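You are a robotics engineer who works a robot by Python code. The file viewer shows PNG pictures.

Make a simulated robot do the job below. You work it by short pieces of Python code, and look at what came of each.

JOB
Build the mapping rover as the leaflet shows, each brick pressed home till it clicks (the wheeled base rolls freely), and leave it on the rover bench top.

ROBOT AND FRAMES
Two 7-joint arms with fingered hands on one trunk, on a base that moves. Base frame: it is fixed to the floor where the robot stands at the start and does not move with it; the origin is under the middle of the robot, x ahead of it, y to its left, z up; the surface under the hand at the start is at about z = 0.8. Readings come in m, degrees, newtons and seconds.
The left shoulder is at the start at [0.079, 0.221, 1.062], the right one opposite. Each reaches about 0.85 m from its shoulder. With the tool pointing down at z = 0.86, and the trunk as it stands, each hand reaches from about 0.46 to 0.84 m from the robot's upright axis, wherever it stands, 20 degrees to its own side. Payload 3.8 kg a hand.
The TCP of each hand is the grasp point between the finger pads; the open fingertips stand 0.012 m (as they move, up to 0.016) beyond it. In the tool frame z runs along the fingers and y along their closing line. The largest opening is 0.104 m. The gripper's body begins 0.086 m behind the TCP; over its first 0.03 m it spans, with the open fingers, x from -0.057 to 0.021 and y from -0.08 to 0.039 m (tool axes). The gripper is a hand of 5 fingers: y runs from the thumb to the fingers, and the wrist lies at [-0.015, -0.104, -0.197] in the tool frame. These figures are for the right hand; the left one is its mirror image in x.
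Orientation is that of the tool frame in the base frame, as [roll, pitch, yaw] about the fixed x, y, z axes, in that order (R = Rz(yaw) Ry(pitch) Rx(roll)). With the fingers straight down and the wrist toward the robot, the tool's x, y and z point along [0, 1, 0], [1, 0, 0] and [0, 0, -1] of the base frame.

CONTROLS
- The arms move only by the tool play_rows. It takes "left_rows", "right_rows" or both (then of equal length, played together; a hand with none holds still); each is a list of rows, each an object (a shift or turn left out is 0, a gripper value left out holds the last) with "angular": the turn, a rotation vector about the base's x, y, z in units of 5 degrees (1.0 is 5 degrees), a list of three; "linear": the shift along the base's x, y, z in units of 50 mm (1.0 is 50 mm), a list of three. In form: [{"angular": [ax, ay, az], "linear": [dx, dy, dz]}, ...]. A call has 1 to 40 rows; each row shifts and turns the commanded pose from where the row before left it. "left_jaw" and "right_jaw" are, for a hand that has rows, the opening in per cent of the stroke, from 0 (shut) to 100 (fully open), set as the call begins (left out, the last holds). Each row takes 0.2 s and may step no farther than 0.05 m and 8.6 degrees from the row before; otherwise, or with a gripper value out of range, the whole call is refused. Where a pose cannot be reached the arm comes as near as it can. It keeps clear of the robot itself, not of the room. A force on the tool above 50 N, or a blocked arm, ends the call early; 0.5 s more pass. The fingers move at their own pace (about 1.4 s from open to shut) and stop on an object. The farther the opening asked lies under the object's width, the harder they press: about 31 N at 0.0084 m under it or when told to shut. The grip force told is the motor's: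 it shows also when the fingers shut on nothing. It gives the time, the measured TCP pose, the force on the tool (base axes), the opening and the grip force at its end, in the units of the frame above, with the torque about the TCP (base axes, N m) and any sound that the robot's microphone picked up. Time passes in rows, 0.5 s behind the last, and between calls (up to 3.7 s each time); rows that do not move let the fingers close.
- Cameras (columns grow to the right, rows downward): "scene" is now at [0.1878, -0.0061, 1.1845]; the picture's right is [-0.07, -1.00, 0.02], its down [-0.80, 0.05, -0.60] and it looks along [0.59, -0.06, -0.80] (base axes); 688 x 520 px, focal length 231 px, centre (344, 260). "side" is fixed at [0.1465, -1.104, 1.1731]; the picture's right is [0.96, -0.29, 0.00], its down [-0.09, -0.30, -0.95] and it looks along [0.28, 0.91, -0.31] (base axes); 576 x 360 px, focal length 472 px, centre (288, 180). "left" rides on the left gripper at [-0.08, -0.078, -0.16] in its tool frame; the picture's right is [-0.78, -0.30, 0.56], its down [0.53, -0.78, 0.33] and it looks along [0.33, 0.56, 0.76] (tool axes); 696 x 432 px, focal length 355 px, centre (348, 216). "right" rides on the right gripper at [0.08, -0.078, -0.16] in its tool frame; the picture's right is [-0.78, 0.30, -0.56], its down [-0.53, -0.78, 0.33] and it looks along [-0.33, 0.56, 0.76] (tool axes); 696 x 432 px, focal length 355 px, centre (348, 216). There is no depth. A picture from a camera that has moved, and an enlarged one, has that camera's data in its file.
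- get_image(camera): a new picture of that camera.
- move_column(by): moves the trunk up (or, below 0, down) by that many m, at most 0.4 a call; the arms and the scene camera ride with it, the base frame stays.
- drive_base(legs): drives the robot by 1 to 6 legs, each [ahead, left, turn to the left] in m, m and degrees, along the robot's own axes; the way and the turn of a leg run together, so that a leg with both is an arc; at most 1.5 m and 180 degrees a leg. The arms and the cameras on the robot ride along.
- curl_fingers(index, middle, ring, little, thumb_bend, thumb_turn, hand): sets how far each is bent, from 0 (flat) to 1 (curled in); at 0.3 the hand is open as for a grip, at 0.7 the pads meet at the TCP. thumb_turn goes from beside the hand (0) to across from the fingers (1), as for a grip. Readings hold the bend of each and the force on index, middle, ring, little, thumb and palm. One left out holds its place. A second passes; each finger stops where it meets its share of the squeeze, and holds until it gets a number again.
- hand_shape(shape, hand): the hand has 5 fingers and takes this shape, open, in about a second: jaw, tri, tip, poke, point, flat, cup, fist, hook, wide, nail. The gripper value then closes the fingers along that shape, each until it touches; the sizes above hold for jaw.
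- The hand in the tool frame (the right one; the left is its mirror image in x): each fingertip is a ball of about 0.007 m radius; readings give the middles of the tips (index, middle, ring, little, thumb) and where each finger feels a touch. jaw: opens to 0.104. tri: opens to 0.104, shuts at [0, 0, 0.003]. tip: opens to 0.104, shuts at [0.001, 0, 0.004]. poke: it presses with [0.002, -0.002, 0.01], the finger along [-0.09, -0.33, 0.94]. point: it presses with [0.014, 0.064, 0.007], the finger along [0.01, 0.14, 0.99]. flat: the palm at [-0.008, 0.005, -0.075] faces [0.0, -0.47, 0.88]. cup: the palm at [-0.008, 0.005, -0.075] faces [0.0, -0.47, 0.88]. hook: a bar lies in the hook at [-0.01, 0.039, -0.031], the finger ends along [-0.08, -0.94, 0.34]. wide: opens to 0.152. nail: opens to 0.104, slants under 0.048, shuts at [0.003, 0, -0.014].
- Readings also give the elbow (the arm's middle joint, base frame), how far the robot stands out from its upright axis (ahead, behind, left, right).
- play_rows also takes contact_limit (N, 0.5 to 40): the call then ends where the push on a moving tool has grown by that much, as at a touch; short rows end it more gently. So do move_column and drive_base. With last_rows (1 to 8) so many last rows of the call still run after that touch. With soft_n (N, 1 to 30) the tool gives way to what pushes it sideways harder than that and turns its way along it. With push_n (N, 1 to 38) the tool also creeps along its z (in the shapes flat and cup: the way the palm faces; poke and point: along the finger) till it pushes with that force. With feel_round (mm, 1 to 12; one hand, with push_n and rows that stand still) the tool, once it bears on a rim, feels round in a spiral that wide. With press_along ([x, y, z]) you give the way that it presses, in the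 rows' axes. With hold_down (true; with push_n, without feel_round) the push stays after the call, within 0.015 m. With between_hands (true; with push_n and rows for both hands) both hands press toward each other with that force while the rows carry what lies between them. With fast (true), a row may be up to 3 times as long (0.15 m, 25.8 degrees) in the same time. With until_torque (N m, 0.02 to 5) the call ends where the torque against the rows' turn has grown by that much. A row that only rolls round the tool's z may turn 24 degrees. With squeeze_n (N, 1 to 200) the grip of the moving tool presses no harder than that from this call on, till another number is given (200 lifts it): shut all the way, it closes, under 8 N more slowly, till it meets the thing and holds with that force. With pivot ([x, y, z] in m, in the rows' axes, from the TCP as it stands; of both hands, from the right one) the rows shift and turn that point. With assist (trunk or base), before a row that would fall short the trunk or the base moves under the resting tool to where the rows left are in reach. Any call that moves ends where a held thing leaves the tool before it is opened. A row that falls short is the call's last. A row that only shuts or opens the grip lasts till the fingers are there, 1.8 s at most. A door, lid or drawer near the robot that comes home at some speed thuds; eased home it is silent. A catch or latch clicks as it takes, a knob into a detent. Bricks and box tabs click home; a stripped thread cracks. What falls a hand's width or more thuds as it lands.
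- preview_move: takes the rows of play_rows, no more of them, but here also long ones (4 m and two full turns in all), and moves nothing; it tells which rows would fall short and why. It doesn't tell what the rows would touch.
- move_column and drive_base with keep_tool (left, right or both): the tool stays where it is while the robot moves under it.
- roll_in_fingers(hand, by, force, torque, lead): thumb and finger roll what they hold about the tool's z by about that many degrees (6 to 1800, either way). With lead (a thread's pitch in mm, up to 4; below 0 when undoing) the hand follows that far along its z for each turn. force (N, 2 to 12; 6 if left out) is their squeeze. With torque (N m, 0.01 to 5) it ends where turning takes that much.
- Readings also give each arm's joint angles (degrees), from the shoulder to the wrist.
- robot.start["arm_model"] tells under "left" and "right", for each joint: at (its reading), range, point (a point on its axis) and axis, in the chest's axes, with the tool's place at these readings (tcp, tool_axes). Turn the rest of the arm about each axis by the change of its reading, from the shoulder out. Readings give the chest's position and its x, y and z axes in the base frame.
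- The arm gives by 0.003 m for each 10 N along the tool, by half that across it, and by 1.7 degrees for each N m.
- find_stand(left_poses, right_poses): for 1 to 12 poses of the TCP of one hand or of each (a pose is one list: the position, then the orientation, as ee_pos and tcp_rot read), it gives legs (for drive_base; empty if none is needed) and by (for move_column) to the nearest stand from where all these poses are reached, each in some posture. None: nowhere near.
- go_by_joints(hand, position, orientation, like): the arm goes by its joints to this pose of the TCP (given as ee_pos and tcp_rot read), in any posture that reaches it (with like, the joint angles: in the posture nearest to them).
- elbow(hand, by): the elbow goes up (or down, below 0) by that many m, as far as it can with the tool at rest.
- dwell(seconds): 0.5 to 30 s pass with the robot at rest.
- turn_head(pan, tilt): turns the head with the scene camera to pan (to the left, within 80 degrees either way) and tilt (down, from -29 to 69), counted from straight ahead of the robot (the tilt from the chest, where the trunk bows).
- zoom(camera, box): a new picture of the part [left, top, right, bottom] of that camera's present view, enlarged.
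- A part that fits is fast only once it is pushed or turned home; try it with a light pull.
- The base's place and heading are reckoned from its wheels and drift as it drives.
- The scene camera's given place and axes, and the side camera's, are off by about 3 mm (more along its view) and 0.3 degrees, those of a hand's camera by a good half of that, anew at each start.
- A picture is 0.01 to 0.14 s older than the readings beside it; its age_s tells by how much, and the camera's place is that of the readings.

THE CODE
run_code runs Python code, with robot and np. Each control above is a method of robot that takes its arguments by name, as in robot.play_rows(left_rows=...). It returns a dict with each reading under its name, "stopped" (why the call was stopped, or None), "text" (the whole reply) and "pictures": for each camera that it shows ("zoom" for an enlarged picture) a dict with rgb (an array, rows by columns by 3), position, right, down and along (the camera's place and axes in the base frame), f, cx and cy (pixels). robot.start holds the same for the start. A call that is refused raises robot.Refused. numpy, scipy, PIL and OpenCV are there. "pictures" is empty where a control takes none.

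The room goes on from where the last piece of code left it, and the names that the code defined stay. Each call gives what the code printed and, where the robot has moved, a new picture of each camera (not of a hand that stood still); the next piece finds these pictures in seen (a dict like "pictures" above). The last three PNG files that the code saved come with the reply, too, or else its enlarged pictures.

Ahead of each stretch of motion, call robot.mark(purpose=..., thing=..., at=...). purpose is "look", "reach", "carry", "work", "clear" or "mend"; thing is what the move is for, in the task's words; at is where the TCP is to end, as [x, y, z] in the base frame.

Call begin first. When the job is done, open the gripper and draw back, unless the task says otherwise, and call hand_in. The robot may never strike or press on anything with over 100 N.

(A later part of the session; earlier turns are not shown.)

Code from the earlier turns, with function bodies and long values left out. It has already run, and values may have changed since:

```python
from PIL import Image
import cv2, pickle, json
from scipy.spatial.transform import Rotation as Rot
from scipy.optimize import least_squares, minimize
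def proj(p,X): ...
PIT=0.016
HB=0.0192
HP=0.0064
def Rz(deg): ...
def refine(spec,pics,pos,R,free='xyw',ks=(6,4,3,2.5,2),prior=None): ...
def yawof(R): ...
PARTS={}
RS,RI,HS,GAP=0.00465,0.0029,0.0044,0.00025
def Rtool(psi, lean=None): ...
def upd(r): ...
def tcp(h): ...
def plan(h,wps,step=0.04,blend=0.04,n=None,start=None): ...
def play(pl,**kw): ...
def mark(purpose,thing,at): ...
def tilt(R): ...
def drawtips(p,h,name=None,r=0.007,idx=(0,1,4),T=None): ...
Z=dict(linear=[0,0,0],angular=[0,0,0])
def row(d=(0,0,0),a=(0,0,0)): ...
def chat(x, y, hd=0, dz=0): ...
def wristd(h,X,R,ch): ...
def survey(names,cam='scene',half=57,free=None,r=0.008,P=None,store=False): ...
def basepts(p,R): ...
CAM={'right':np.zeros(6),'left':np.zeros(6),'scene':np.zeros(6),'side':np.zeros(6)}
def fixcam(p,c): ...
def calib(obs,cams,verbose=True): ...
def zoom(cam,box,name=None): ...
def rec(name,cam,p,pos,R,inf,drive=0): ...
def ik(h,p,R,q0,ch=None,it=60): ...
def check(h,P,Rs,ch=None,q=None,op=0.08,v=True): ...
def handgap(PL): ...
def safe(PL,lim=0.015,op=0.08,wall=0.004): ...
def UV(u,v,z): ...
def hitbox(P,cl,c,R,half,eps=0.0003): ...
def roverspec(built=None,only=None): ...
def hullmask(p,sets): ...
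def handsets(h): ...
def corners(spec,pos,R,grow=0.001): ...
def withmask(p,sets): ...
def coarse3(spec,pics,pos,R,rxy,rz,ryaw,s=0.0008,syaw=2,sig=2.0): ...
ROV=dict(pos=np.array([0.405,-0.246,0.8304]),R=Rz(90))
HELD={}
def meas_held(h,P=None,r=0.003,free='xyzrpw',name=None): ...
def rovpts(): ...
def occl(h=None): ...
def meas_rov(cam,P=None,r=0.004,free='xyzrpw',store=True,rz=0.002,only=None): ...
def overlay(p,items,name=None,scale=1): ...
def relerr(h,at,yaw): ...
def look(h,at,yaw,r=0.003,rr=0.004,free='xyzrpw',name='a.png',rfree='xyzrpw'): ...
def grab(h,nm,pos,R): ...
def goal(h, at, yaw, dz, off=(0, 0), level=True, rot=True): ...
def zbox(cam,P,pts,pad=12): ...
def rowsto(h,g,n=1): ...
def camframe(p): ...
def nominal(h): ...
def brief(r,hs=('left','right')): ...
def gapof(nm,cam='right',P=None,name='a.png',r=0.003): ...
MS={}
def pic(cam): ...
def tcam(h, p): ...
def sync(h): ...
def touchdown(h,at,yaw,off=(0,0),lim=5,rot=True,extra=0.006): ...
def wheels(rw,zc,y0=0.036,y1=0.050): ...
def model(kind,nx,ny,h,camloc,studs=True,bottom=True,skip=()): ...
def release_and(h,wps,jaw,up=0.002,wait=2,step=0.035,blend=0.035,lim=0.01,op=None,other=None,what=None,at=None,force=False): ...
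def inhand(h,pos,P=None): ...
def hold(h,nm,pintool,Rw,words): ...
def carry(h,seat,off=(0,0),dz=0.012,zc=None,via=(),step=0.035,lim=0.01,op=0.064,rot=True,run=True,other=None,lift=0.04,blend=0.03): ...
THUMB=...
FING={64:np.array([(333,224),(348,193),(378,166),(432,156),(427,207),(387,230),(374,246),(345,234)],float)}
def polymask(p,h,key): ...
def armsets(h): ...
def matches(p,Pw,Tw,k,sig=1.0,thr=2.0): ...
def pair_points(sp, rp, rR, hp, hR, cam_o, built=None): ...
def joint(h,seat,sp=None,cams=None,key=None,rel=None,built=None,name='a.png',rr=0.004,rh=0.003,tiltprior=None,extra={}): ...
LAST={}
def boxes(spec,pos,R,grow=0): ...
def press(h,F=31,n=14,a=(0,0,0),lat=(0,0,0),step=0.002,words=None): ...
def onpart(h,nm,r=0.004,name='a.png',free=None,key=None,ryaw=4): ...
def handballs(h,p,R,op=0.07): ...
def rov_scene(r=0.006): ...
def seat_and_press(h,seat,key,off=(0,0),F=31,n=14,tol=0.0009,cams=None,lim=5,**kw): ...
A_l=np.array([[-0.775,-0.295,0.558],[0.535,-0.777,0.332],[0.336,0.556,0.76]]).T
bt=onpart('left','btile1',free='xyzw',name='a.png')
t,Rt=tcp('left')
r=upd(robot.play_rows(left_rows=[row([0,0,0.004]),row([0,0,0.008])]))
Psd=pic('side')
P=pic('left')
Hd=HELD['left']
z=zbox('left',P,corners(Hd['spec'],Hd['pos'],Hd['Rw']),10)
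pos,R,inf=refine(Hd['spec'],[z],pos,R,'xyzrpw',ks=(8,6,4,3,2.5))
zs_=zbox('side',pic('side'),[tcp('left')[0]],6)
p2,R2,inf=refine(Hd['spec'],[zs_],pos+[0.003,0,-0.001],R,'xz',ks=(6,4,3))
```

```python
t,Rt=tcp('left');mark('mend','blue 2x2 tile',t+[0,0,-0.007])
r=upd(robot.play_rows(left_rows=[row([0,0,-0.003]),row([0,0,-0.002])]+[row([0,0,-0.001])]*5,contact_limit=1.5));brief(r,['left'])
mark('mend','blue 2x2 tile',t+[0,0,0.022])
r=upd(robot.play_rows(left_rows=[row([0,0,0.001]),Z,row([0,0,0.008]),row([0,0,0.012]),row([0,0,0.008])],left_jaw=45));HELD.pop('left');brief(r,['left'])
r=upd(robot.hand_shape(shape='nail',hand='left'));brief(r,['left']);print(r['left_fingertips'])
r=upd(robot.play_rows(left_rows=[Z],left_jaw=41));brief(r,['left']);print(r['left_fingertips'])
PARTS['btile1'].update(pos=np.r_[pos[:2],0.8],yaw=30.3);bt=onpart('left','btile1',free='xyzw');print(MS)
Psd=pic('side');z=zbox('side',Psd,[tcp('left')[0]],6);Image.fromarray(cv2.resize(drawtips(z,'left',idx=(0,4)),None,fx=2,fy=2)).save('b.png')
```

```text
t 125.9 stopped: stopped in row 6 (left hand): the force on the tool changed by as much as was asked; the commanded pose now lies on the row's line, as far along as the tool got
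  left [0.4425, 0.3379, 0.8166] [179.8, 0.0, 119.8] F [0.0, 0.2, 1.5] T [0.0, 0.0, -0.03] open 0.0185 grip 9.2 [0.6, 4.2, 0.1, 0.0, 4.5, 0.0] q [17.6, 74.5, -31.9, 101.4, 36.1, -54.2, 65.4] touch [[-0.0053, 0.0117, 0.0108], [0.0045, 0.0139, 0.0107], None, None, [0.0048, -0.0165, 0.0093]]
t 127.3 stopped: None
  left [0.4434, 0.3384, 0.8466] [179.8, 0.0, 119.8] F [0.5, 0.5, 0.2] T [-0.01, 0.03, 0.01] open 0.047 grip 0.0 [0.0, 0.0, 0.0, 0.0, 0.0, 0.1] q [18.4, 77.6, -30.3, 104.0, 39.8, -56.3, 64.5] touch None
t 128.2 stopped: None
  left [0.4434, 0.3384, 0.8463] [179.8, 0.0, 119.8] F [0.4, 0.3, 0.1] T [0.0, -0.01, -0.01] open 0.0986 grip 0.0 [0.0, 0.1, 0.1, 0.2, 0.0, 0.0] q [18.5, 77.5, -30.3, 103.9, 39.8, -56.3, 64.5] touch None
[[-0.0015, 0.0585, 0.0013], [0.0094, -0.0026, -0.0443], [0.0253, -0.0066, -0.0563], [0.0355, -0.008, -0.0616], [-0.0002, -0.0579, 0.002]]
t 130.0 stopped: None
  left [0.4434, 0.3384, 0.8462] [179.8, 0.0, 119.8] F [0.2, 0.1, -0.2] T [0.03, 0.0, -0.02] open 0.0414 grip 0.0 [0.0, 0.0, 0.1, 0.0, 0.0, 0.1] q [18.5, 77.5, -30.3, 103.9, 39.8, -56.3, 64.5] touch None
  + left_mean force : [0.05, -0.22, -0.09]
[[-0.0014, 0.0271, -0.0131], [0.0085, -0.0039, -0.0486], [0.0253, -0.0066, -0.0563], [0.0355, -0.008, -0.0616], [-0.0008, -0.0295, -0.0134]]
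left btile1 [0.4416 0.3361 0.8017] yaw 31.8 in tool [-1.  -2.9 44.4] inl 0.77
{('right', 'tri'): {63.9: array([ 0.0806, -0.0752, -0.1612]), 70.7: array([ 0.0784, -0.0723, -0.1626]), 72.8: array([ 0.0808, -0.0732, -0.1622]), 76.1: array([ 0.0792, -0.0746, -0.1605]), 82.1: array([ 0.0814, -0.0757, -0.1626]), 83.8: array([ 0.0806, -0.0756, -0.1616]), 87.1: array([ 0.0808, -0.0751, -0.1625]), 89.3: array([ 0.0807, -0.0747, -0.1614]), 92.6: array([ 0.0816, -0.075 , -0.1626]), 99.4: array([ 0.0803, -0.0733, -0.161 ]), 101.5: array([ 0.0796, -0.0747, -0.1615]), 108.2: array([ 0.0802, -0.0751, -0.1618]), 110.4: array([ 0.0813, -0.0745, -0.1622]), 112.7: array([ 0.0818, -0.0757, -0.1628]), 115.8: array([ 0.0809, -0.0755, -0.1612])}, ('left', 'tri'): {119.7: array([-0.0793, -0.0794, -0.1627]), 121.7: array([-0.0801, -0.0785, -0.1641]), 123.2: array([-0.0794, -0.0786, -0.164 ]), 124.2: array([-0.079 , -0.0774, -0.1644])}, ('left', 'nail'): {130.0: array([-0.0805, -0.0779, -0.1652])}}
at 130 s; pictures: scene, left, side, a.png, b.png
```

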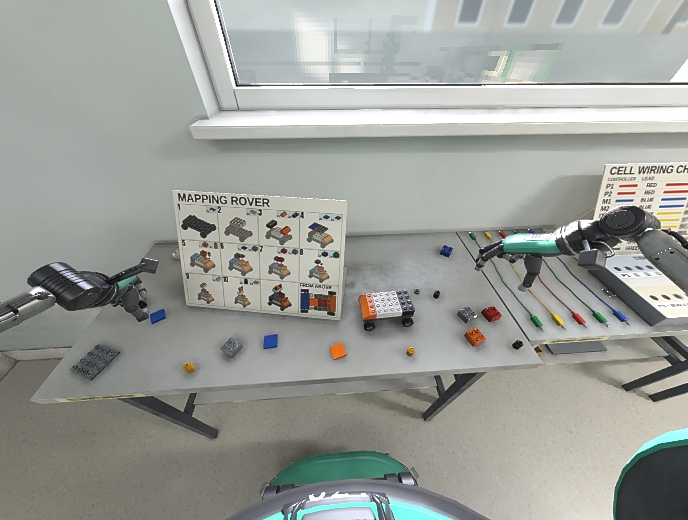

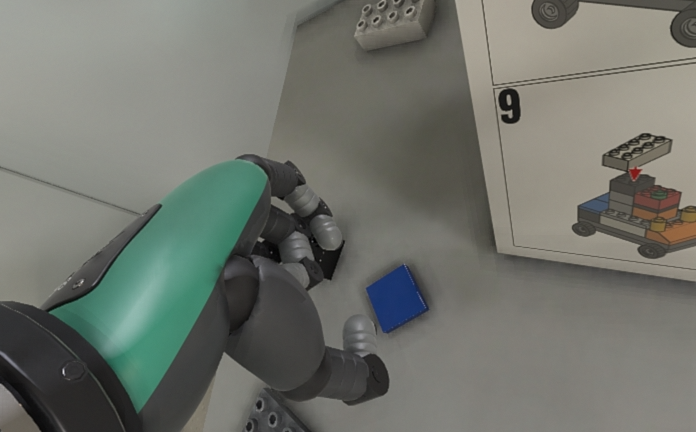

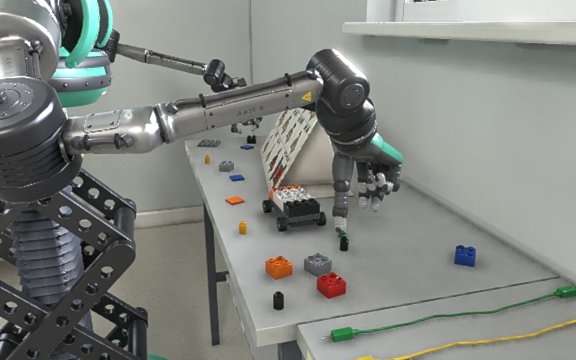

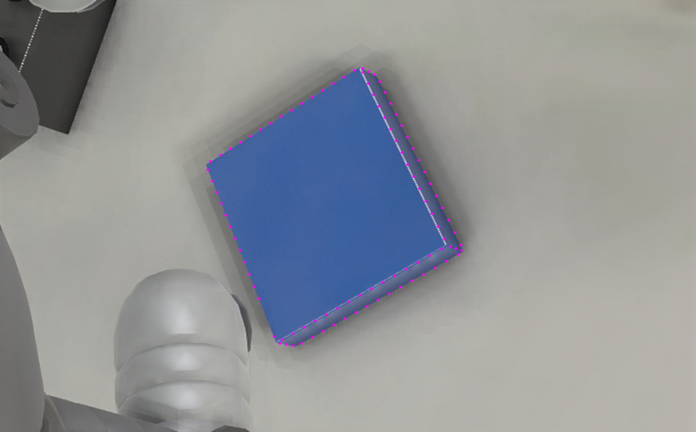

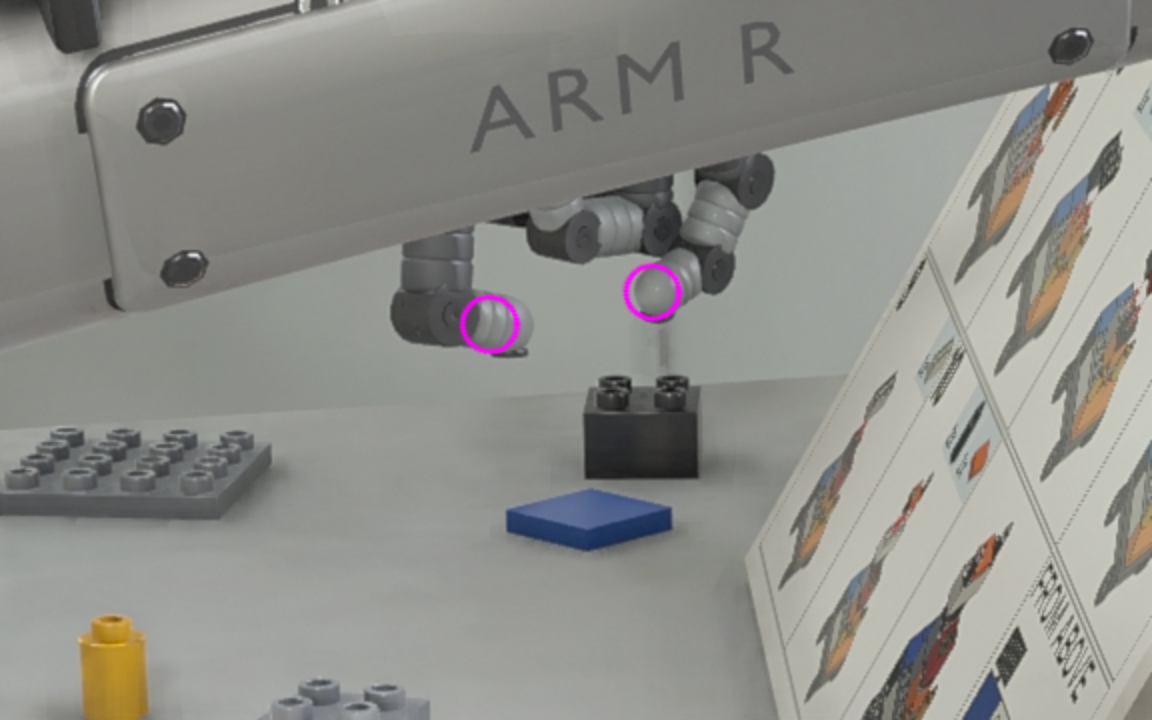

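```python
CAM['left']=np.r_[A_l.T@np.array([0,0,-3.4]),0,0,0]
MS[('left','tri')]={k:v+[0,0,0.0006] for k,v in MS[('left','tri')].items()};MS[('left','nail')]=MS[('left','tri')]
MS[('left','tri')][130.0]=np.array([-0.0805,-0.0779,-0.1646])
t,Rt=tcp('left');X=t+Rt@np.array([0,-0.0015,0]);X[2]=0.7995
mark('reach','blue 2x2 tile',np.r_[X[:2],0.795])
r=play({'left':plan('left',[(X,Rtool(31.6))],0.015)});brief(r,['left'])
r=upd(robot.play_rows(left_rows=[Z]*4,push_n=3));brief(r,['left'])
r=upd(robot.play_rows(left_rows=[Z]*4,left_jaw=0,squeeze_n=5,push_n=3));brief(r,['left']);print(r['left_fingertips'])
Psd=pic('side');z=zbox('side',Psd,[tcp('left')[0]],6);Image.fromarray(cv2.resize(np.asarray(z['rgb'])[90:230,190:390],None,fx=5,fy=5,interpolation=cv2.INTER_CUBIC)).save('b.png')
zz=zoom('left',[261,205,261+174,205+162],'a.png')
```

```text
t 131.2 stopped: None
  left [0.4418, 0.3361, 0.7999] [-179.5, -0.1, 121.7] F [0.0, -0.2, -0.2] T [0.04, 0.01, -0.01] open 0.0423 grip 0.1 [0.0, 0.1, 0.0, 0.0, 0.0, 0.1] q [17.7, 71.2, -32.3, 99.3, 33.7, -55.4, 66.3] touch None
t 132.4 stopped: None
  left [0.4432, 0.335, 0.7939] [-179.5, -0.1, 121.7] F [0.3, 0.1, 0.4] T [0.03, -0.02, 0.0] open 0.0423 grip 0.1 [0.0, 0.0, 0.0, 0.1, 0.1, 0.0] q [17.6, 70.5, -32.6, 98.6, 33.0, -55.0, 66.2] touch None
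  + left_mean force : [-0.05, -0.19, -0.1]
t 134.5 stopped: None
  left [0.4426, 0.3366, 0.7943] [-179.5, -0.1, 121.7] F [-0.6, 0.3, 3.0] T [-0.01, 0.03, 0.0] open 0.0267 grip 5.0 [6.8, 0.0, 0.0, 0.1, 7.8, 0.0] q [17.5, 70.7, -32.5, 98.6, 33.0, -54.9, 66.3] touch [[-0.0002, 0.0145, -0.0099], None, None, None, [-0.0001, -0.017, -0.0088]]
  + left_mean force : [-0.51, -0.29, 3.42]
[[-0.0015, 0.0203, -0.0138], [0.0095, -0.0034, -0.0567], [0.0251, -0.0058, -0.0631], [0.0359, -0.0057, -0.0691], [-0.0013, -0.0222, -0.0149]]
at 135 s; pictures: scene, left, side, b.png, a.png
```

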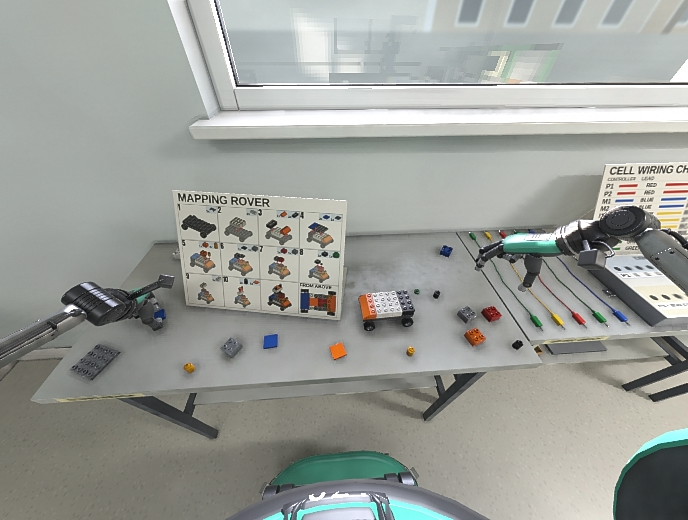

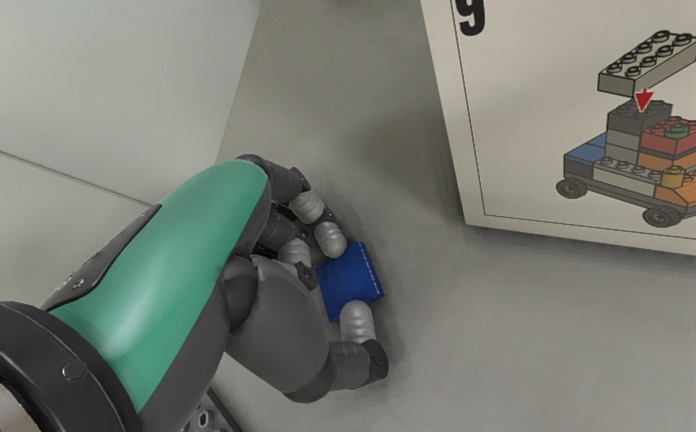

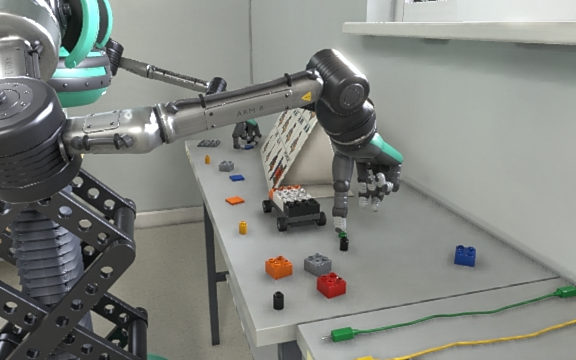

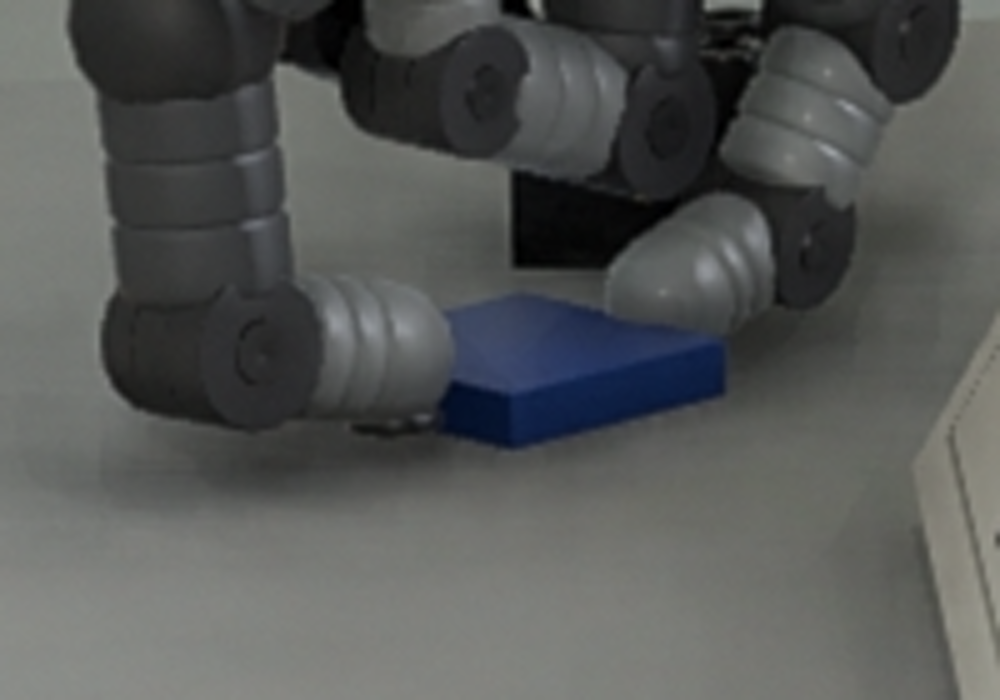

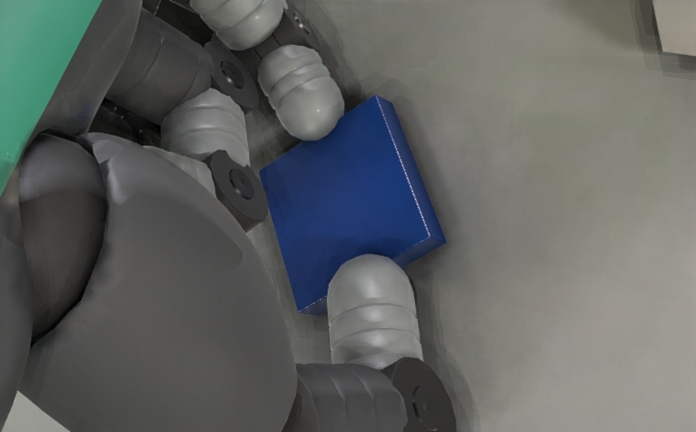

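```python
def mir(p): return 696*np.array([1,0])+np.array([-1,1])*np.array(p,float)
THUMB['n32']=mir([(250,253),(226,300),(230,360),(262,388),(300,405),(335,394),(388,378),(389,345),(377,338),(374,308),(360,298),(343,303),(338,320),(340,341),(328,340),(318,300),(290,262)])
FING['n32']=mir([(266,158),(300,168),(318,195),(333,215),(348,240),(343,256),(326,260),(314,245),(318,272),(316,288),(300,280),(268,250),(262,210)])
t,Rt=tcp('left');hold('left','btile1',[0,-0.0012,-0.0057],Rz(31.6),'blue 2x2 tile')
mark('carry','blue 2x2 tile',t+[0,0,0.024])
r=upd(robot.play_rows(left_rows=[row([0,0,0.008])]*3));brief(r,['left'])
def meas_held(h,key=None,r=0.003,free='xyzrpw',name='a.png',ryaw=4):
    sync(h);Hd=HELD[h];sp=Hd['spec'];P=pic(h);z=zbox(h,P,corners(sp,Hd['pos'],Hd['Rw']),10);z['mask']=polymask(z,h,key) if key else hullmask(z,handsets(h))
    pos,R=coarse3(sp,[z],Hd['pos'],Hd['Rw'],r,min(r,0.002),0 if sp['kind']=='round' else ryaw)
    pos,R,inf=refine(sp,[z],pos,R,free,ks=(8,6,4,3,2.5));t,Rt=tcp(h)
    Hd.update(p=inhand(h,pos,P),R=Rt.T@R);sync(h)
    print('held',pos,'yaw %.2f'%yawof(R),'tilt',tilt(R),'in tool',(Hd['p']*1000).round(1),'inl',inf['inl'],'sd',inf['sd'].round(2))
    if name: overlay(z,[(sp,pos,R)],name)
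meas_held('left','n32')
Psd=pic('side');z=zbox('side',Psd,[tcp('left')[0]],6);Image.fromarray(cv2.resize(np.asarray(z['rgb'])[90:230,190:390],None,fx=5,fy=5,interpolation=cv2.INTER_CUBIC)).save('b.png')
```

```text
t 135.6 stopped: None
  left [0.4417, 0.3366, 0.8175] [-179.5, -0.1, 121.7] F [0.6, -0.4, 0.6] T [0.0, 0.01, -0.01] open 0.0262 grip 4.3 [5.3, 0.0, 0.0, 0.0, 5.3, 0.0] q [17.8, 73.3, -31.2, 101.3, 35.6, -56.7, 66.1] touch [[0.0018, 0.0143, -0.0089], None, None, None, [0.0008, -0.0171, -0.0078]]
held [0.4409 0.3358 0.823 ] yaw 30.83 tilt [ 1.04 -6.05] in tool [ 1.8 -0.8 -5.4] inl 0.57 sd [0.07 0.27 0.36 0.42 0.36 0.18]
at 136 s; pictures: scene, left, side, a.png, b.png
```

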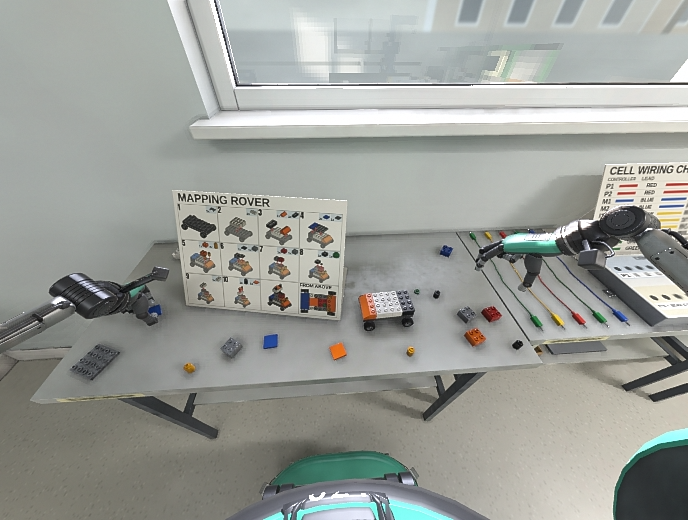

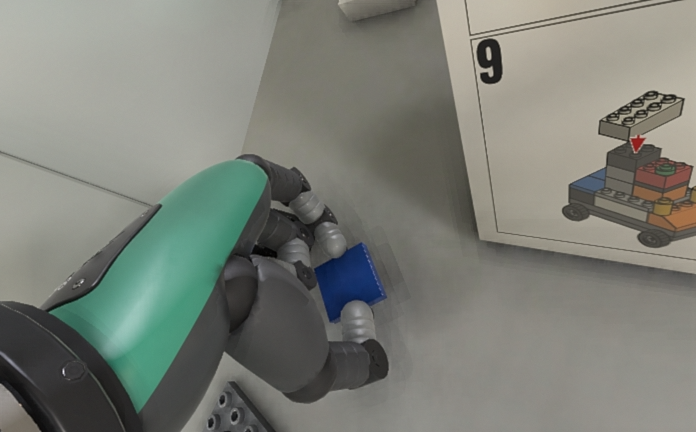

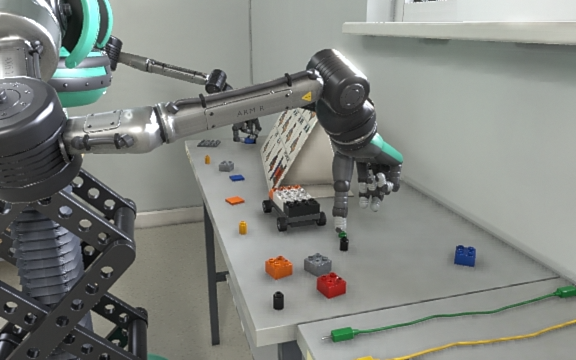

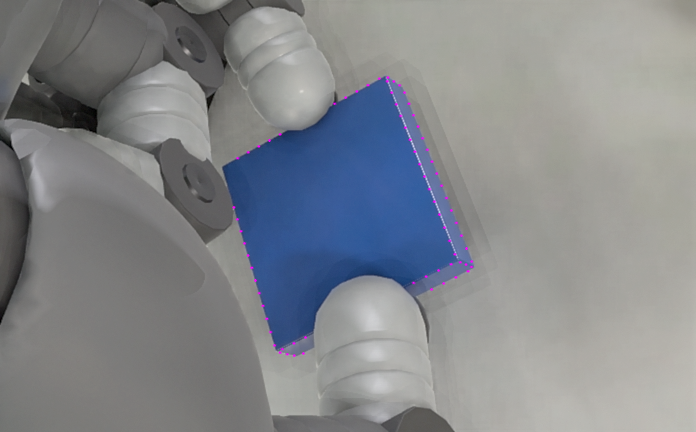

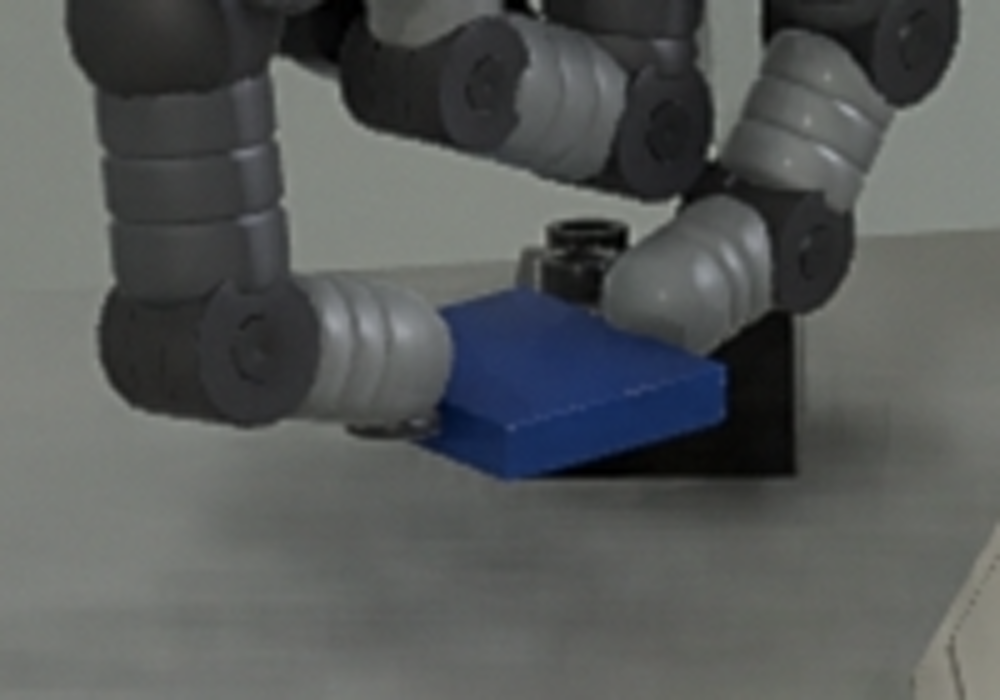

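```python
rov_scene()
SEAT=(UV(0.5,0.5,HB),-90)
r=carry('left',SEAT,dz=0.014,zc=0.89,via=[([0.405,0.27,0.92],None),([0.385,0.08,0.935],Rtool(-8)),([0.368,-0.14,0.925],None)],op=0.05,lift=0.03,blend=0.06)
if r: joint('left',SEAT,key='n32')
```

```text
rover/scene [ 0.4122 -0.2593  0.83  ] yaw 92.79 tilt [0. 0.] inl 0.68 1425 sd [0.04 0.04 0.06]
left rows 28 leaf (0.038, 1, 20) wall (0.259, 5) sill 0.274 ikerr 0.0002 q [ 51. -11. -66.  75.   7. -88.  72.]
hand gap 0.104
['every row is in reach']
SAFE
t 141.7 stopped: None
  left [0.4319, -0.3068, 0.8582] [-177.4, 5.5, 93.6] F [-0.2, 0.3, 0.7] T [-0.02, 0.01, -0.01] open 0.0257 grip 5.6 [5.2, 0.1, 0.0, 0.1, 5.3, 0.0] q [62.4, -7.3, -78.2, 75.1, 20.9, -84.7, 82.6] touch [[0.002, 0.0153, -0.0096], None, None, None, [0.002, -0.0164, -0.007]]
part - seat (u,v,z mm) [-1.79 -0.4  12.07] turn [-5.11 -7.31 -1.23] sd [0.07 0.08 0.12 0.45 0.3  0.19] {('left', 'rover'): 617, ('left', 'part'): 101, ('scene', 'rover'): 696, ('scene', 'part'): 5, ('side', 'rover'): 588, ('side', 'part'): 13}
   rover in left [ 0.4106 -0.2561  0.8319] 92.83 [0.11 0.16]
   rover in scene [ 0.4131 -0.2597  0.8286] 92.84 [0.04 0.03]
   rover in side [ 0.4151 -0.2513  0.8279] 92.71 [ 0.01 -0.07]
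   in tool [ 1.4 -2.2 -5.8]
at 142 s; pictures: scene, left, side, a.png
```

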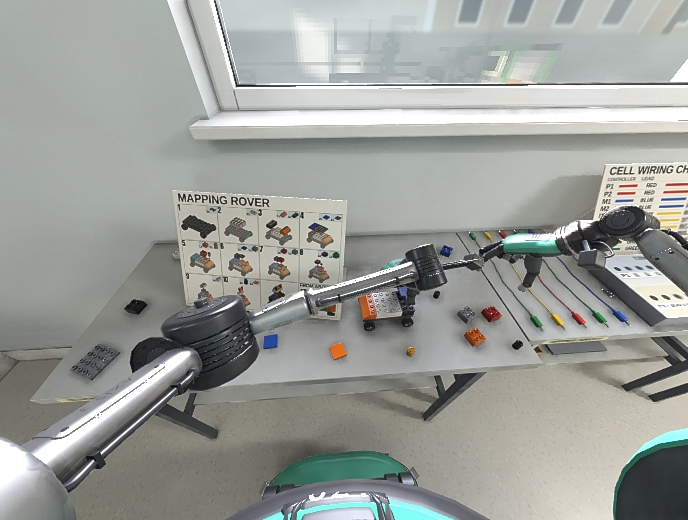

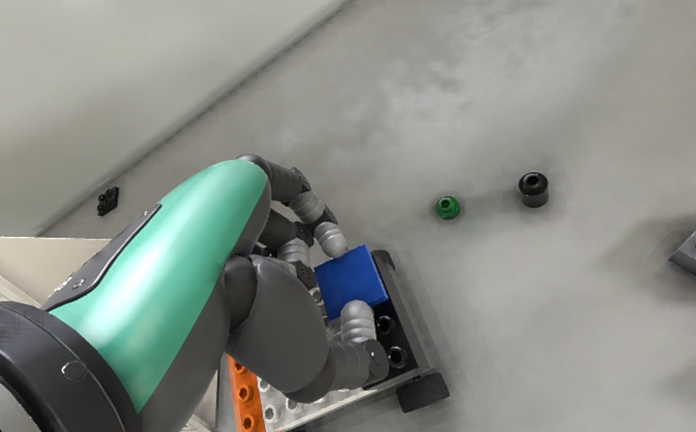

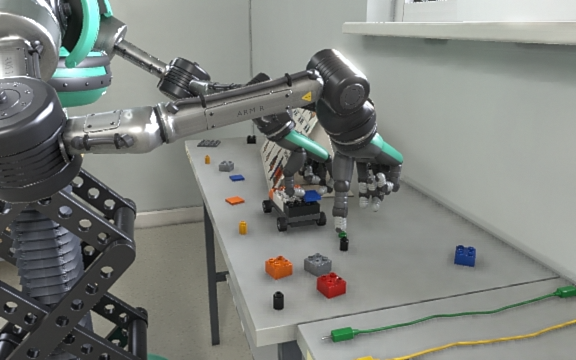

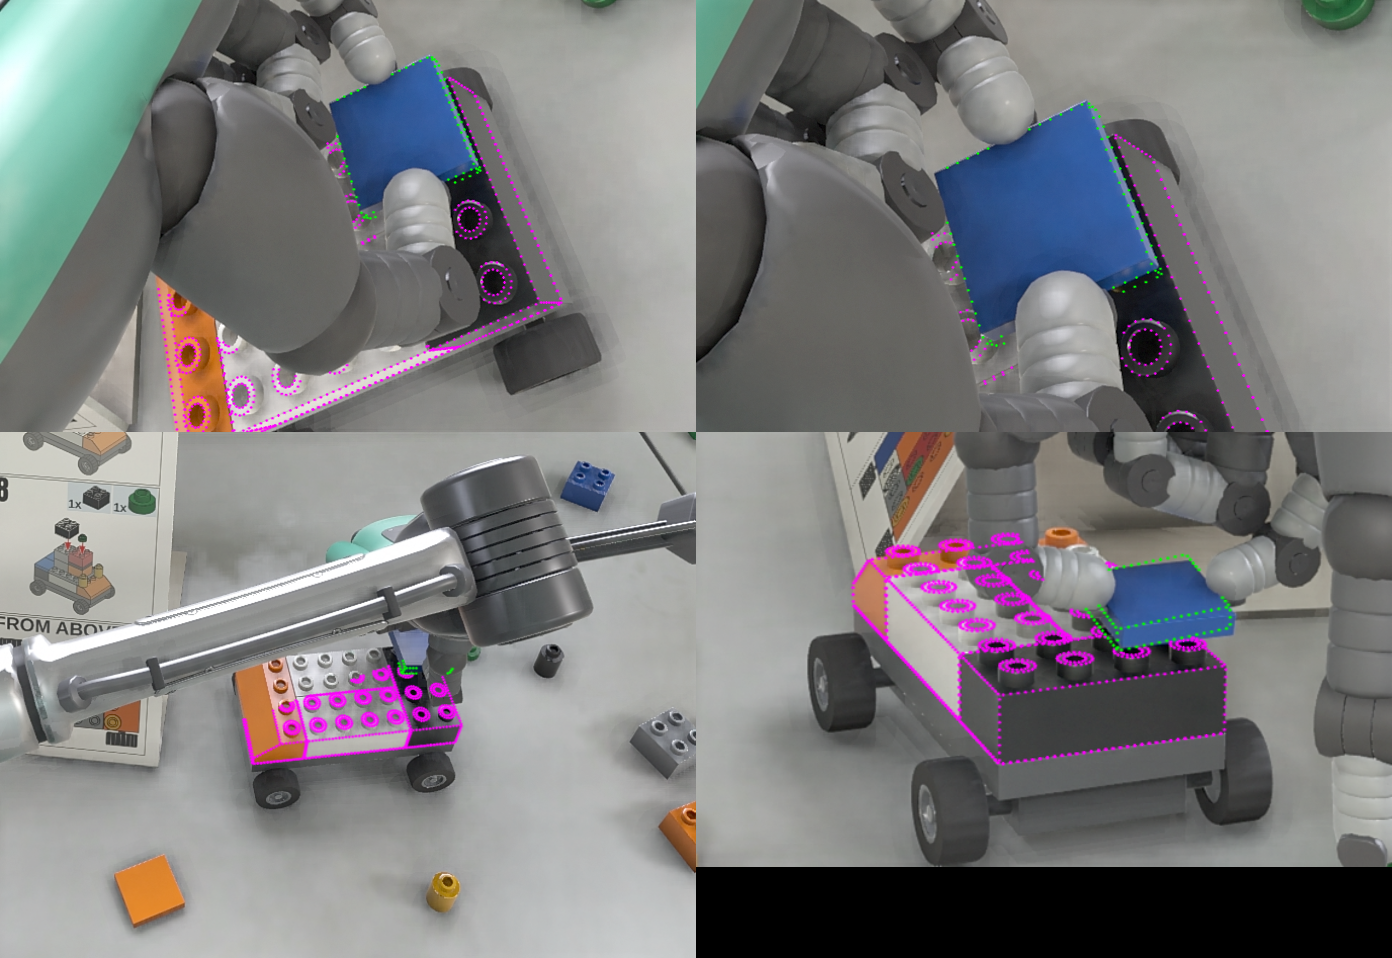

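```python
V=LAST['V'];zl=V[0]['zs'][1];zs_=V[2]['zs'][0]
Hd=HELD['left'];Pl=pic('left');zl=zbox('left',Pl,corners(Hd['spec'],Hd['pos'],Hd['Rw']),6)
def big(p,box,k,name):
    im=np.asarray(p['rgb'])[box[1]:box[3],box[0]:box[2]];im=((im/255.)**0.7*255).astype(np.uint8)
    Image.fromarray(cv2.resize(im,None,fx=k,fy=k,interpolation=cv2.INTER_CUBIC)).save(name)
big(zl,(0,0,696,432),2,'a.png');big(zs_,(300,80,480,200),6,'b.png')
```

```text
at 142 s; pictures: a.png, b.png
```

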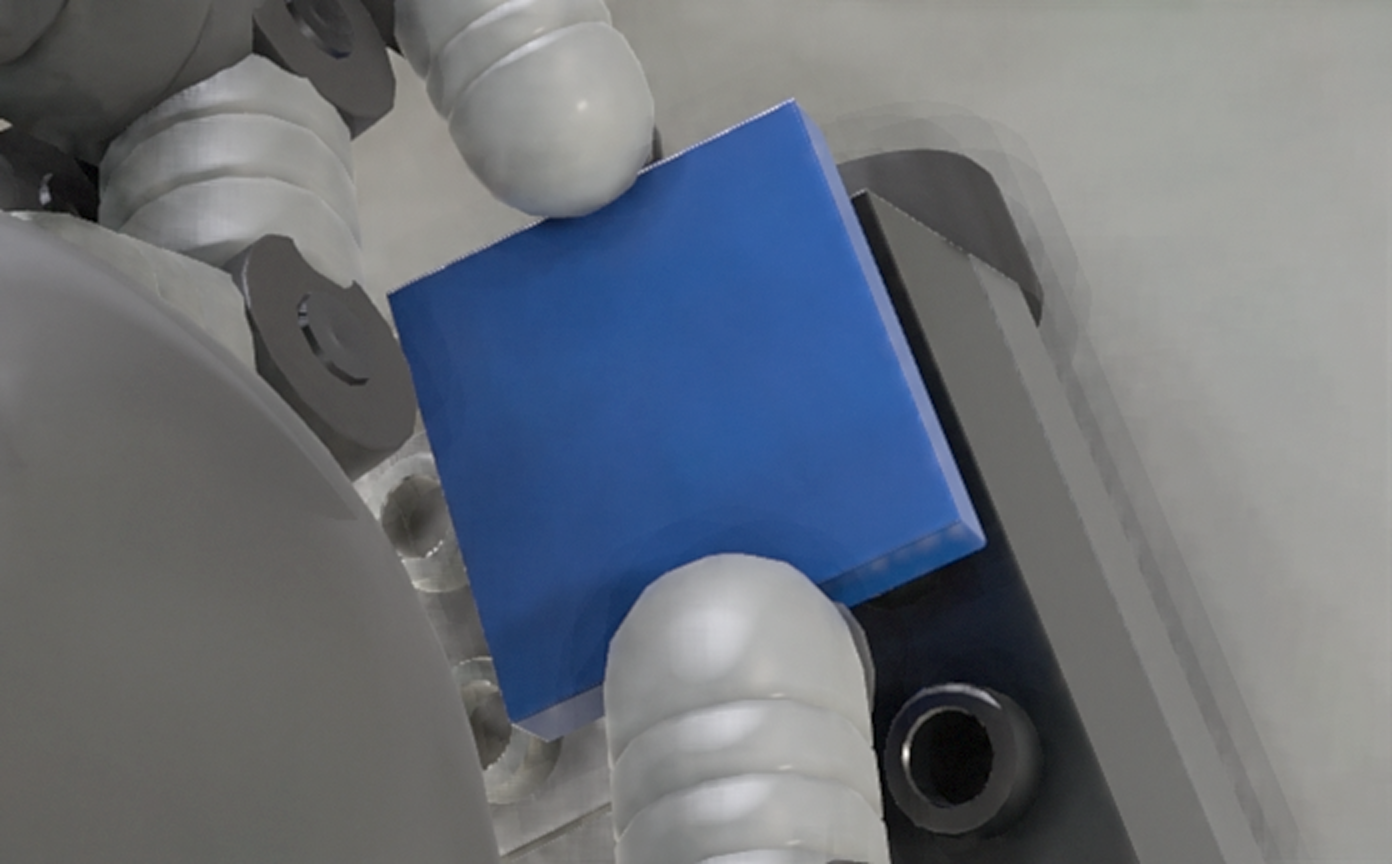

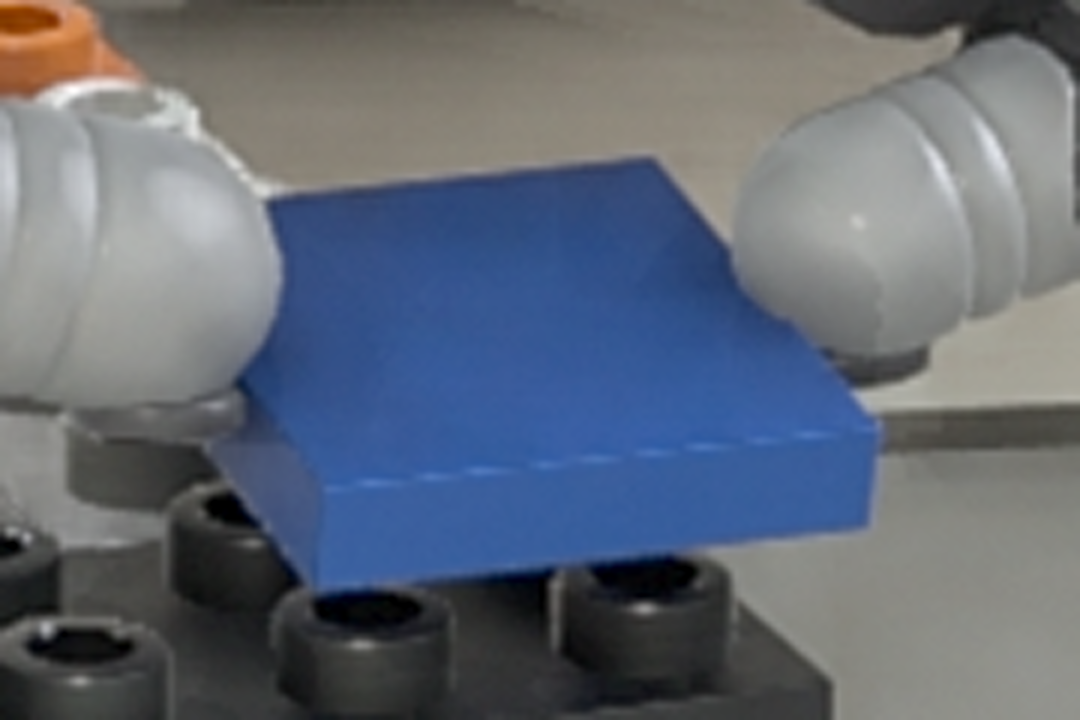

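```python
a_=PIT-GAP
obs=[(0,zl,(a_,-a_,HP),(794/2,99/2)),(0,zl,(a_,a_,HP),(388/2,295/2)),(0,zl,(-a_,-a_,HP),(961/2,520/2)),(0,zl,(-a_,a_,HP),(510/2,722/2)),(0,zl,(-a_,-a_,0),(986/2,543/2)),(0,zl,(-a_,a_,0),(549/2,742/2)),
(2,zs_,(a_,-a_,HP),(300+877/6,80+427/6)),(2,zs_,(a_,a_,HP),(300+655/6,80+157/6)),(2,zs_,(-a_,-a_,HP),(300+322/6,80+487/6)),(2,zs_,(-a_,-a_,0),(300+315/6,80+590/6)),(2,zs_,(a_,-a_,0),(300+869/6,80+526/6))]
def clickfit(obs,seat):
    V=LAST['V']
    def f(x):
        R=Rot.from_rotvec(np.radians(x[3:])).as_matrix()@Rz(seat[1]);p=seat[0]+x[:3]*1e-3
        return np.concatenate([proj(z,V[i]['rp']+V[i]['rR']@(p+R@np.array(c)))-uv for i,z,c,uv in obs])
    s=least_squares(f,np.r_[LAST['d']*1000,LAST['tr']]);print(s.x.round(2),s.fun.round(1))
    return seat[0]+s.x[:3]*1e-3,Rot.from_rotvec(np.radians(s.x[3:])).as_matrix()@Rz(seat[1])
rel=clickfit(obs,SEAT)
joint('left',SEAT,key='n32',rel=rel,rh=0,cams=('left','side'));
```

```text
[-1.42 -1.31 11.32  1.62 -8.32  0.28] [-0.3 -1.  -0.8 -1.1 -0.3 -0.2  0.1  0.8  0.7  1.1  0.2  0.3  0.4  0.  -0.5  0.7  0.9 -0.7  0.1  0.1 -0.4  1.3]
part - seat (u,v,z mm) [-1.39 -1.19 11.28] turn [ 1.67 -8.44  0.37] sd [0.05 0.06 0.08 0.26 0.21 0.14] {('left', 'rover'): 642, ('left', 'part'): 129, ('side', 'rover'): 590, ('side', 'part'): 48}
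   rover in left [ 0.4106 -0.256   0.8318] 92.85 [0.17 0.07]
   rover in side [ 0.4149 -0.2521  0.8282] 92.69 [-0.04 -0.05]
   in tool [ 1.9 -1.3 -4.9]
at 142 s; pictures: a.png
```

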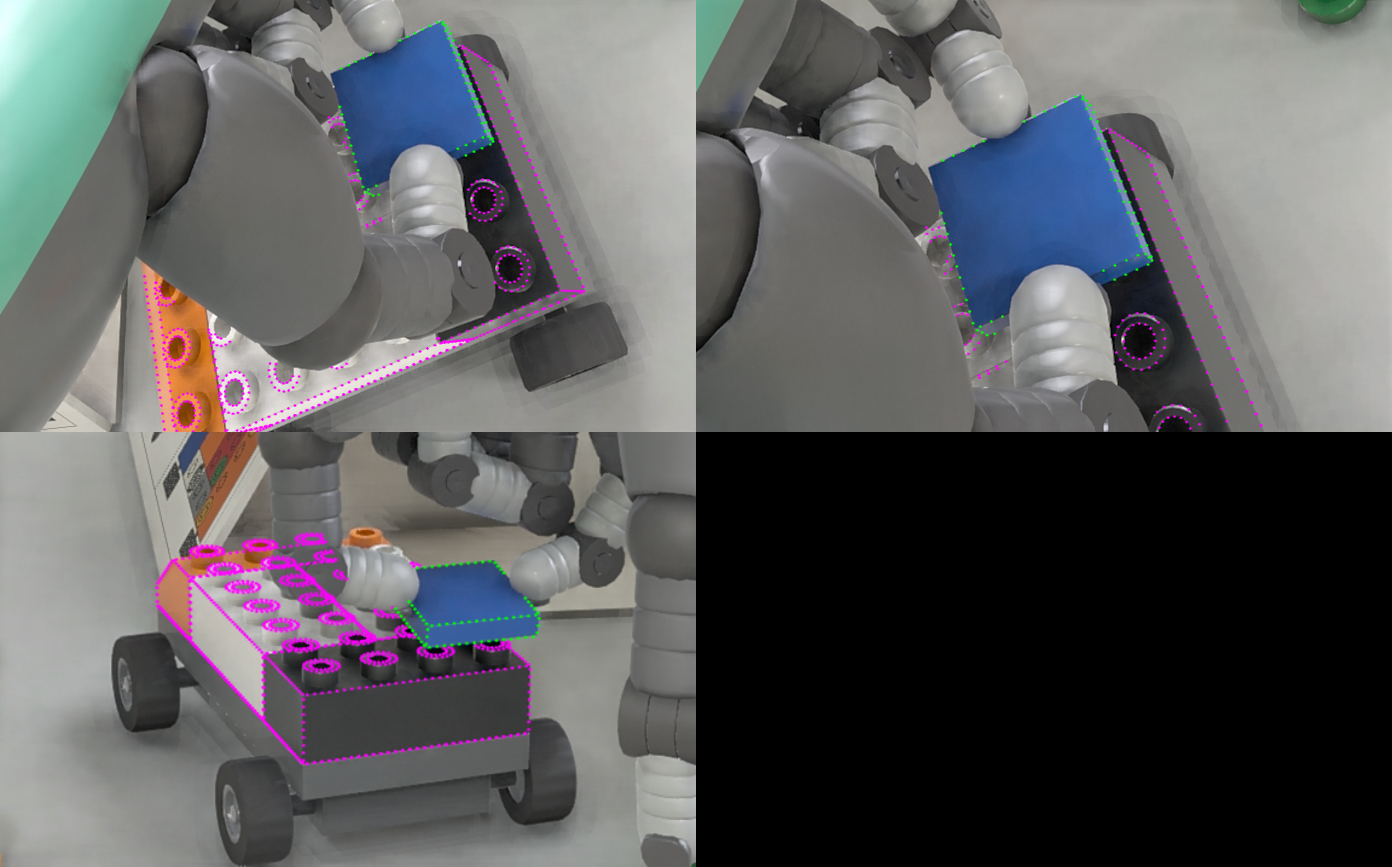

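```python
def rejoint(h,seat,key,dz=0.0034,cams=None,name='a.png',sp=None,built=None,rh=0.0012,**kw):
    return joint(h,seat,key=key,cams=cams,rel=(seat[0]+[0,0,dz],Rz(seat[1])),rh=rh,name=name,sp=sp,built=built,**kw)
ROV['R']=Rz(yawof(ROV['R']))
touchdown('left',*SEAT,lim=2.5,extra=0.004)
rejoint('left',SEAT,'n32',0.004,cams=('left','side'));big(LAST['V'][1]['zs'][0],(280,80,460,200),6,'b.png')
```

```text
t 143.5 stopped: stopped in row 7 (left hand): the force on the tool changed by as much as was asked; the commanded pose now lies on the row's line, as far along as the tool got
  left [0.4294, -0.3059, 0.8511] [-179.5, 13.8, 93.3] F [-0.2, -0.2, 0.6] T [-0.04, 0.05, -0.01] open 0.026 grip 4.8 [5.3, 0.1, 0.1, 0.2, 5.7, 0.1] q [61.4, -1.0, -80.8, 82.2, 19.7, -77.5, 89.9] touch [[0.0011, 0.015, -0.0091], None, None, None, [0.0009, -0.0175, -0.0071]]
part - seat (u,v,z mm) [-1.1   0.44  4.15] turn [-0.81 -0.74 -0.05] sd [0.05 0.06 0.07 0.26 0.2  0.13] {('left', 'rover'): 539, ('left', 'part'): 127, ('side', 'rover'): 524, ('side', 'part'): 51}
   rover in left [ 0.4091 -0.2535  0.8327] 92.74 [0.16 0.03]
   rover in side [ 0.4145 -0.2524  0.8288] 92.6 [-0.02  0.  ]
   in tool [ 2.4 -1.8 -5.2]
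at 144 s; pictures: scene, left, side, a.png, b.png
```

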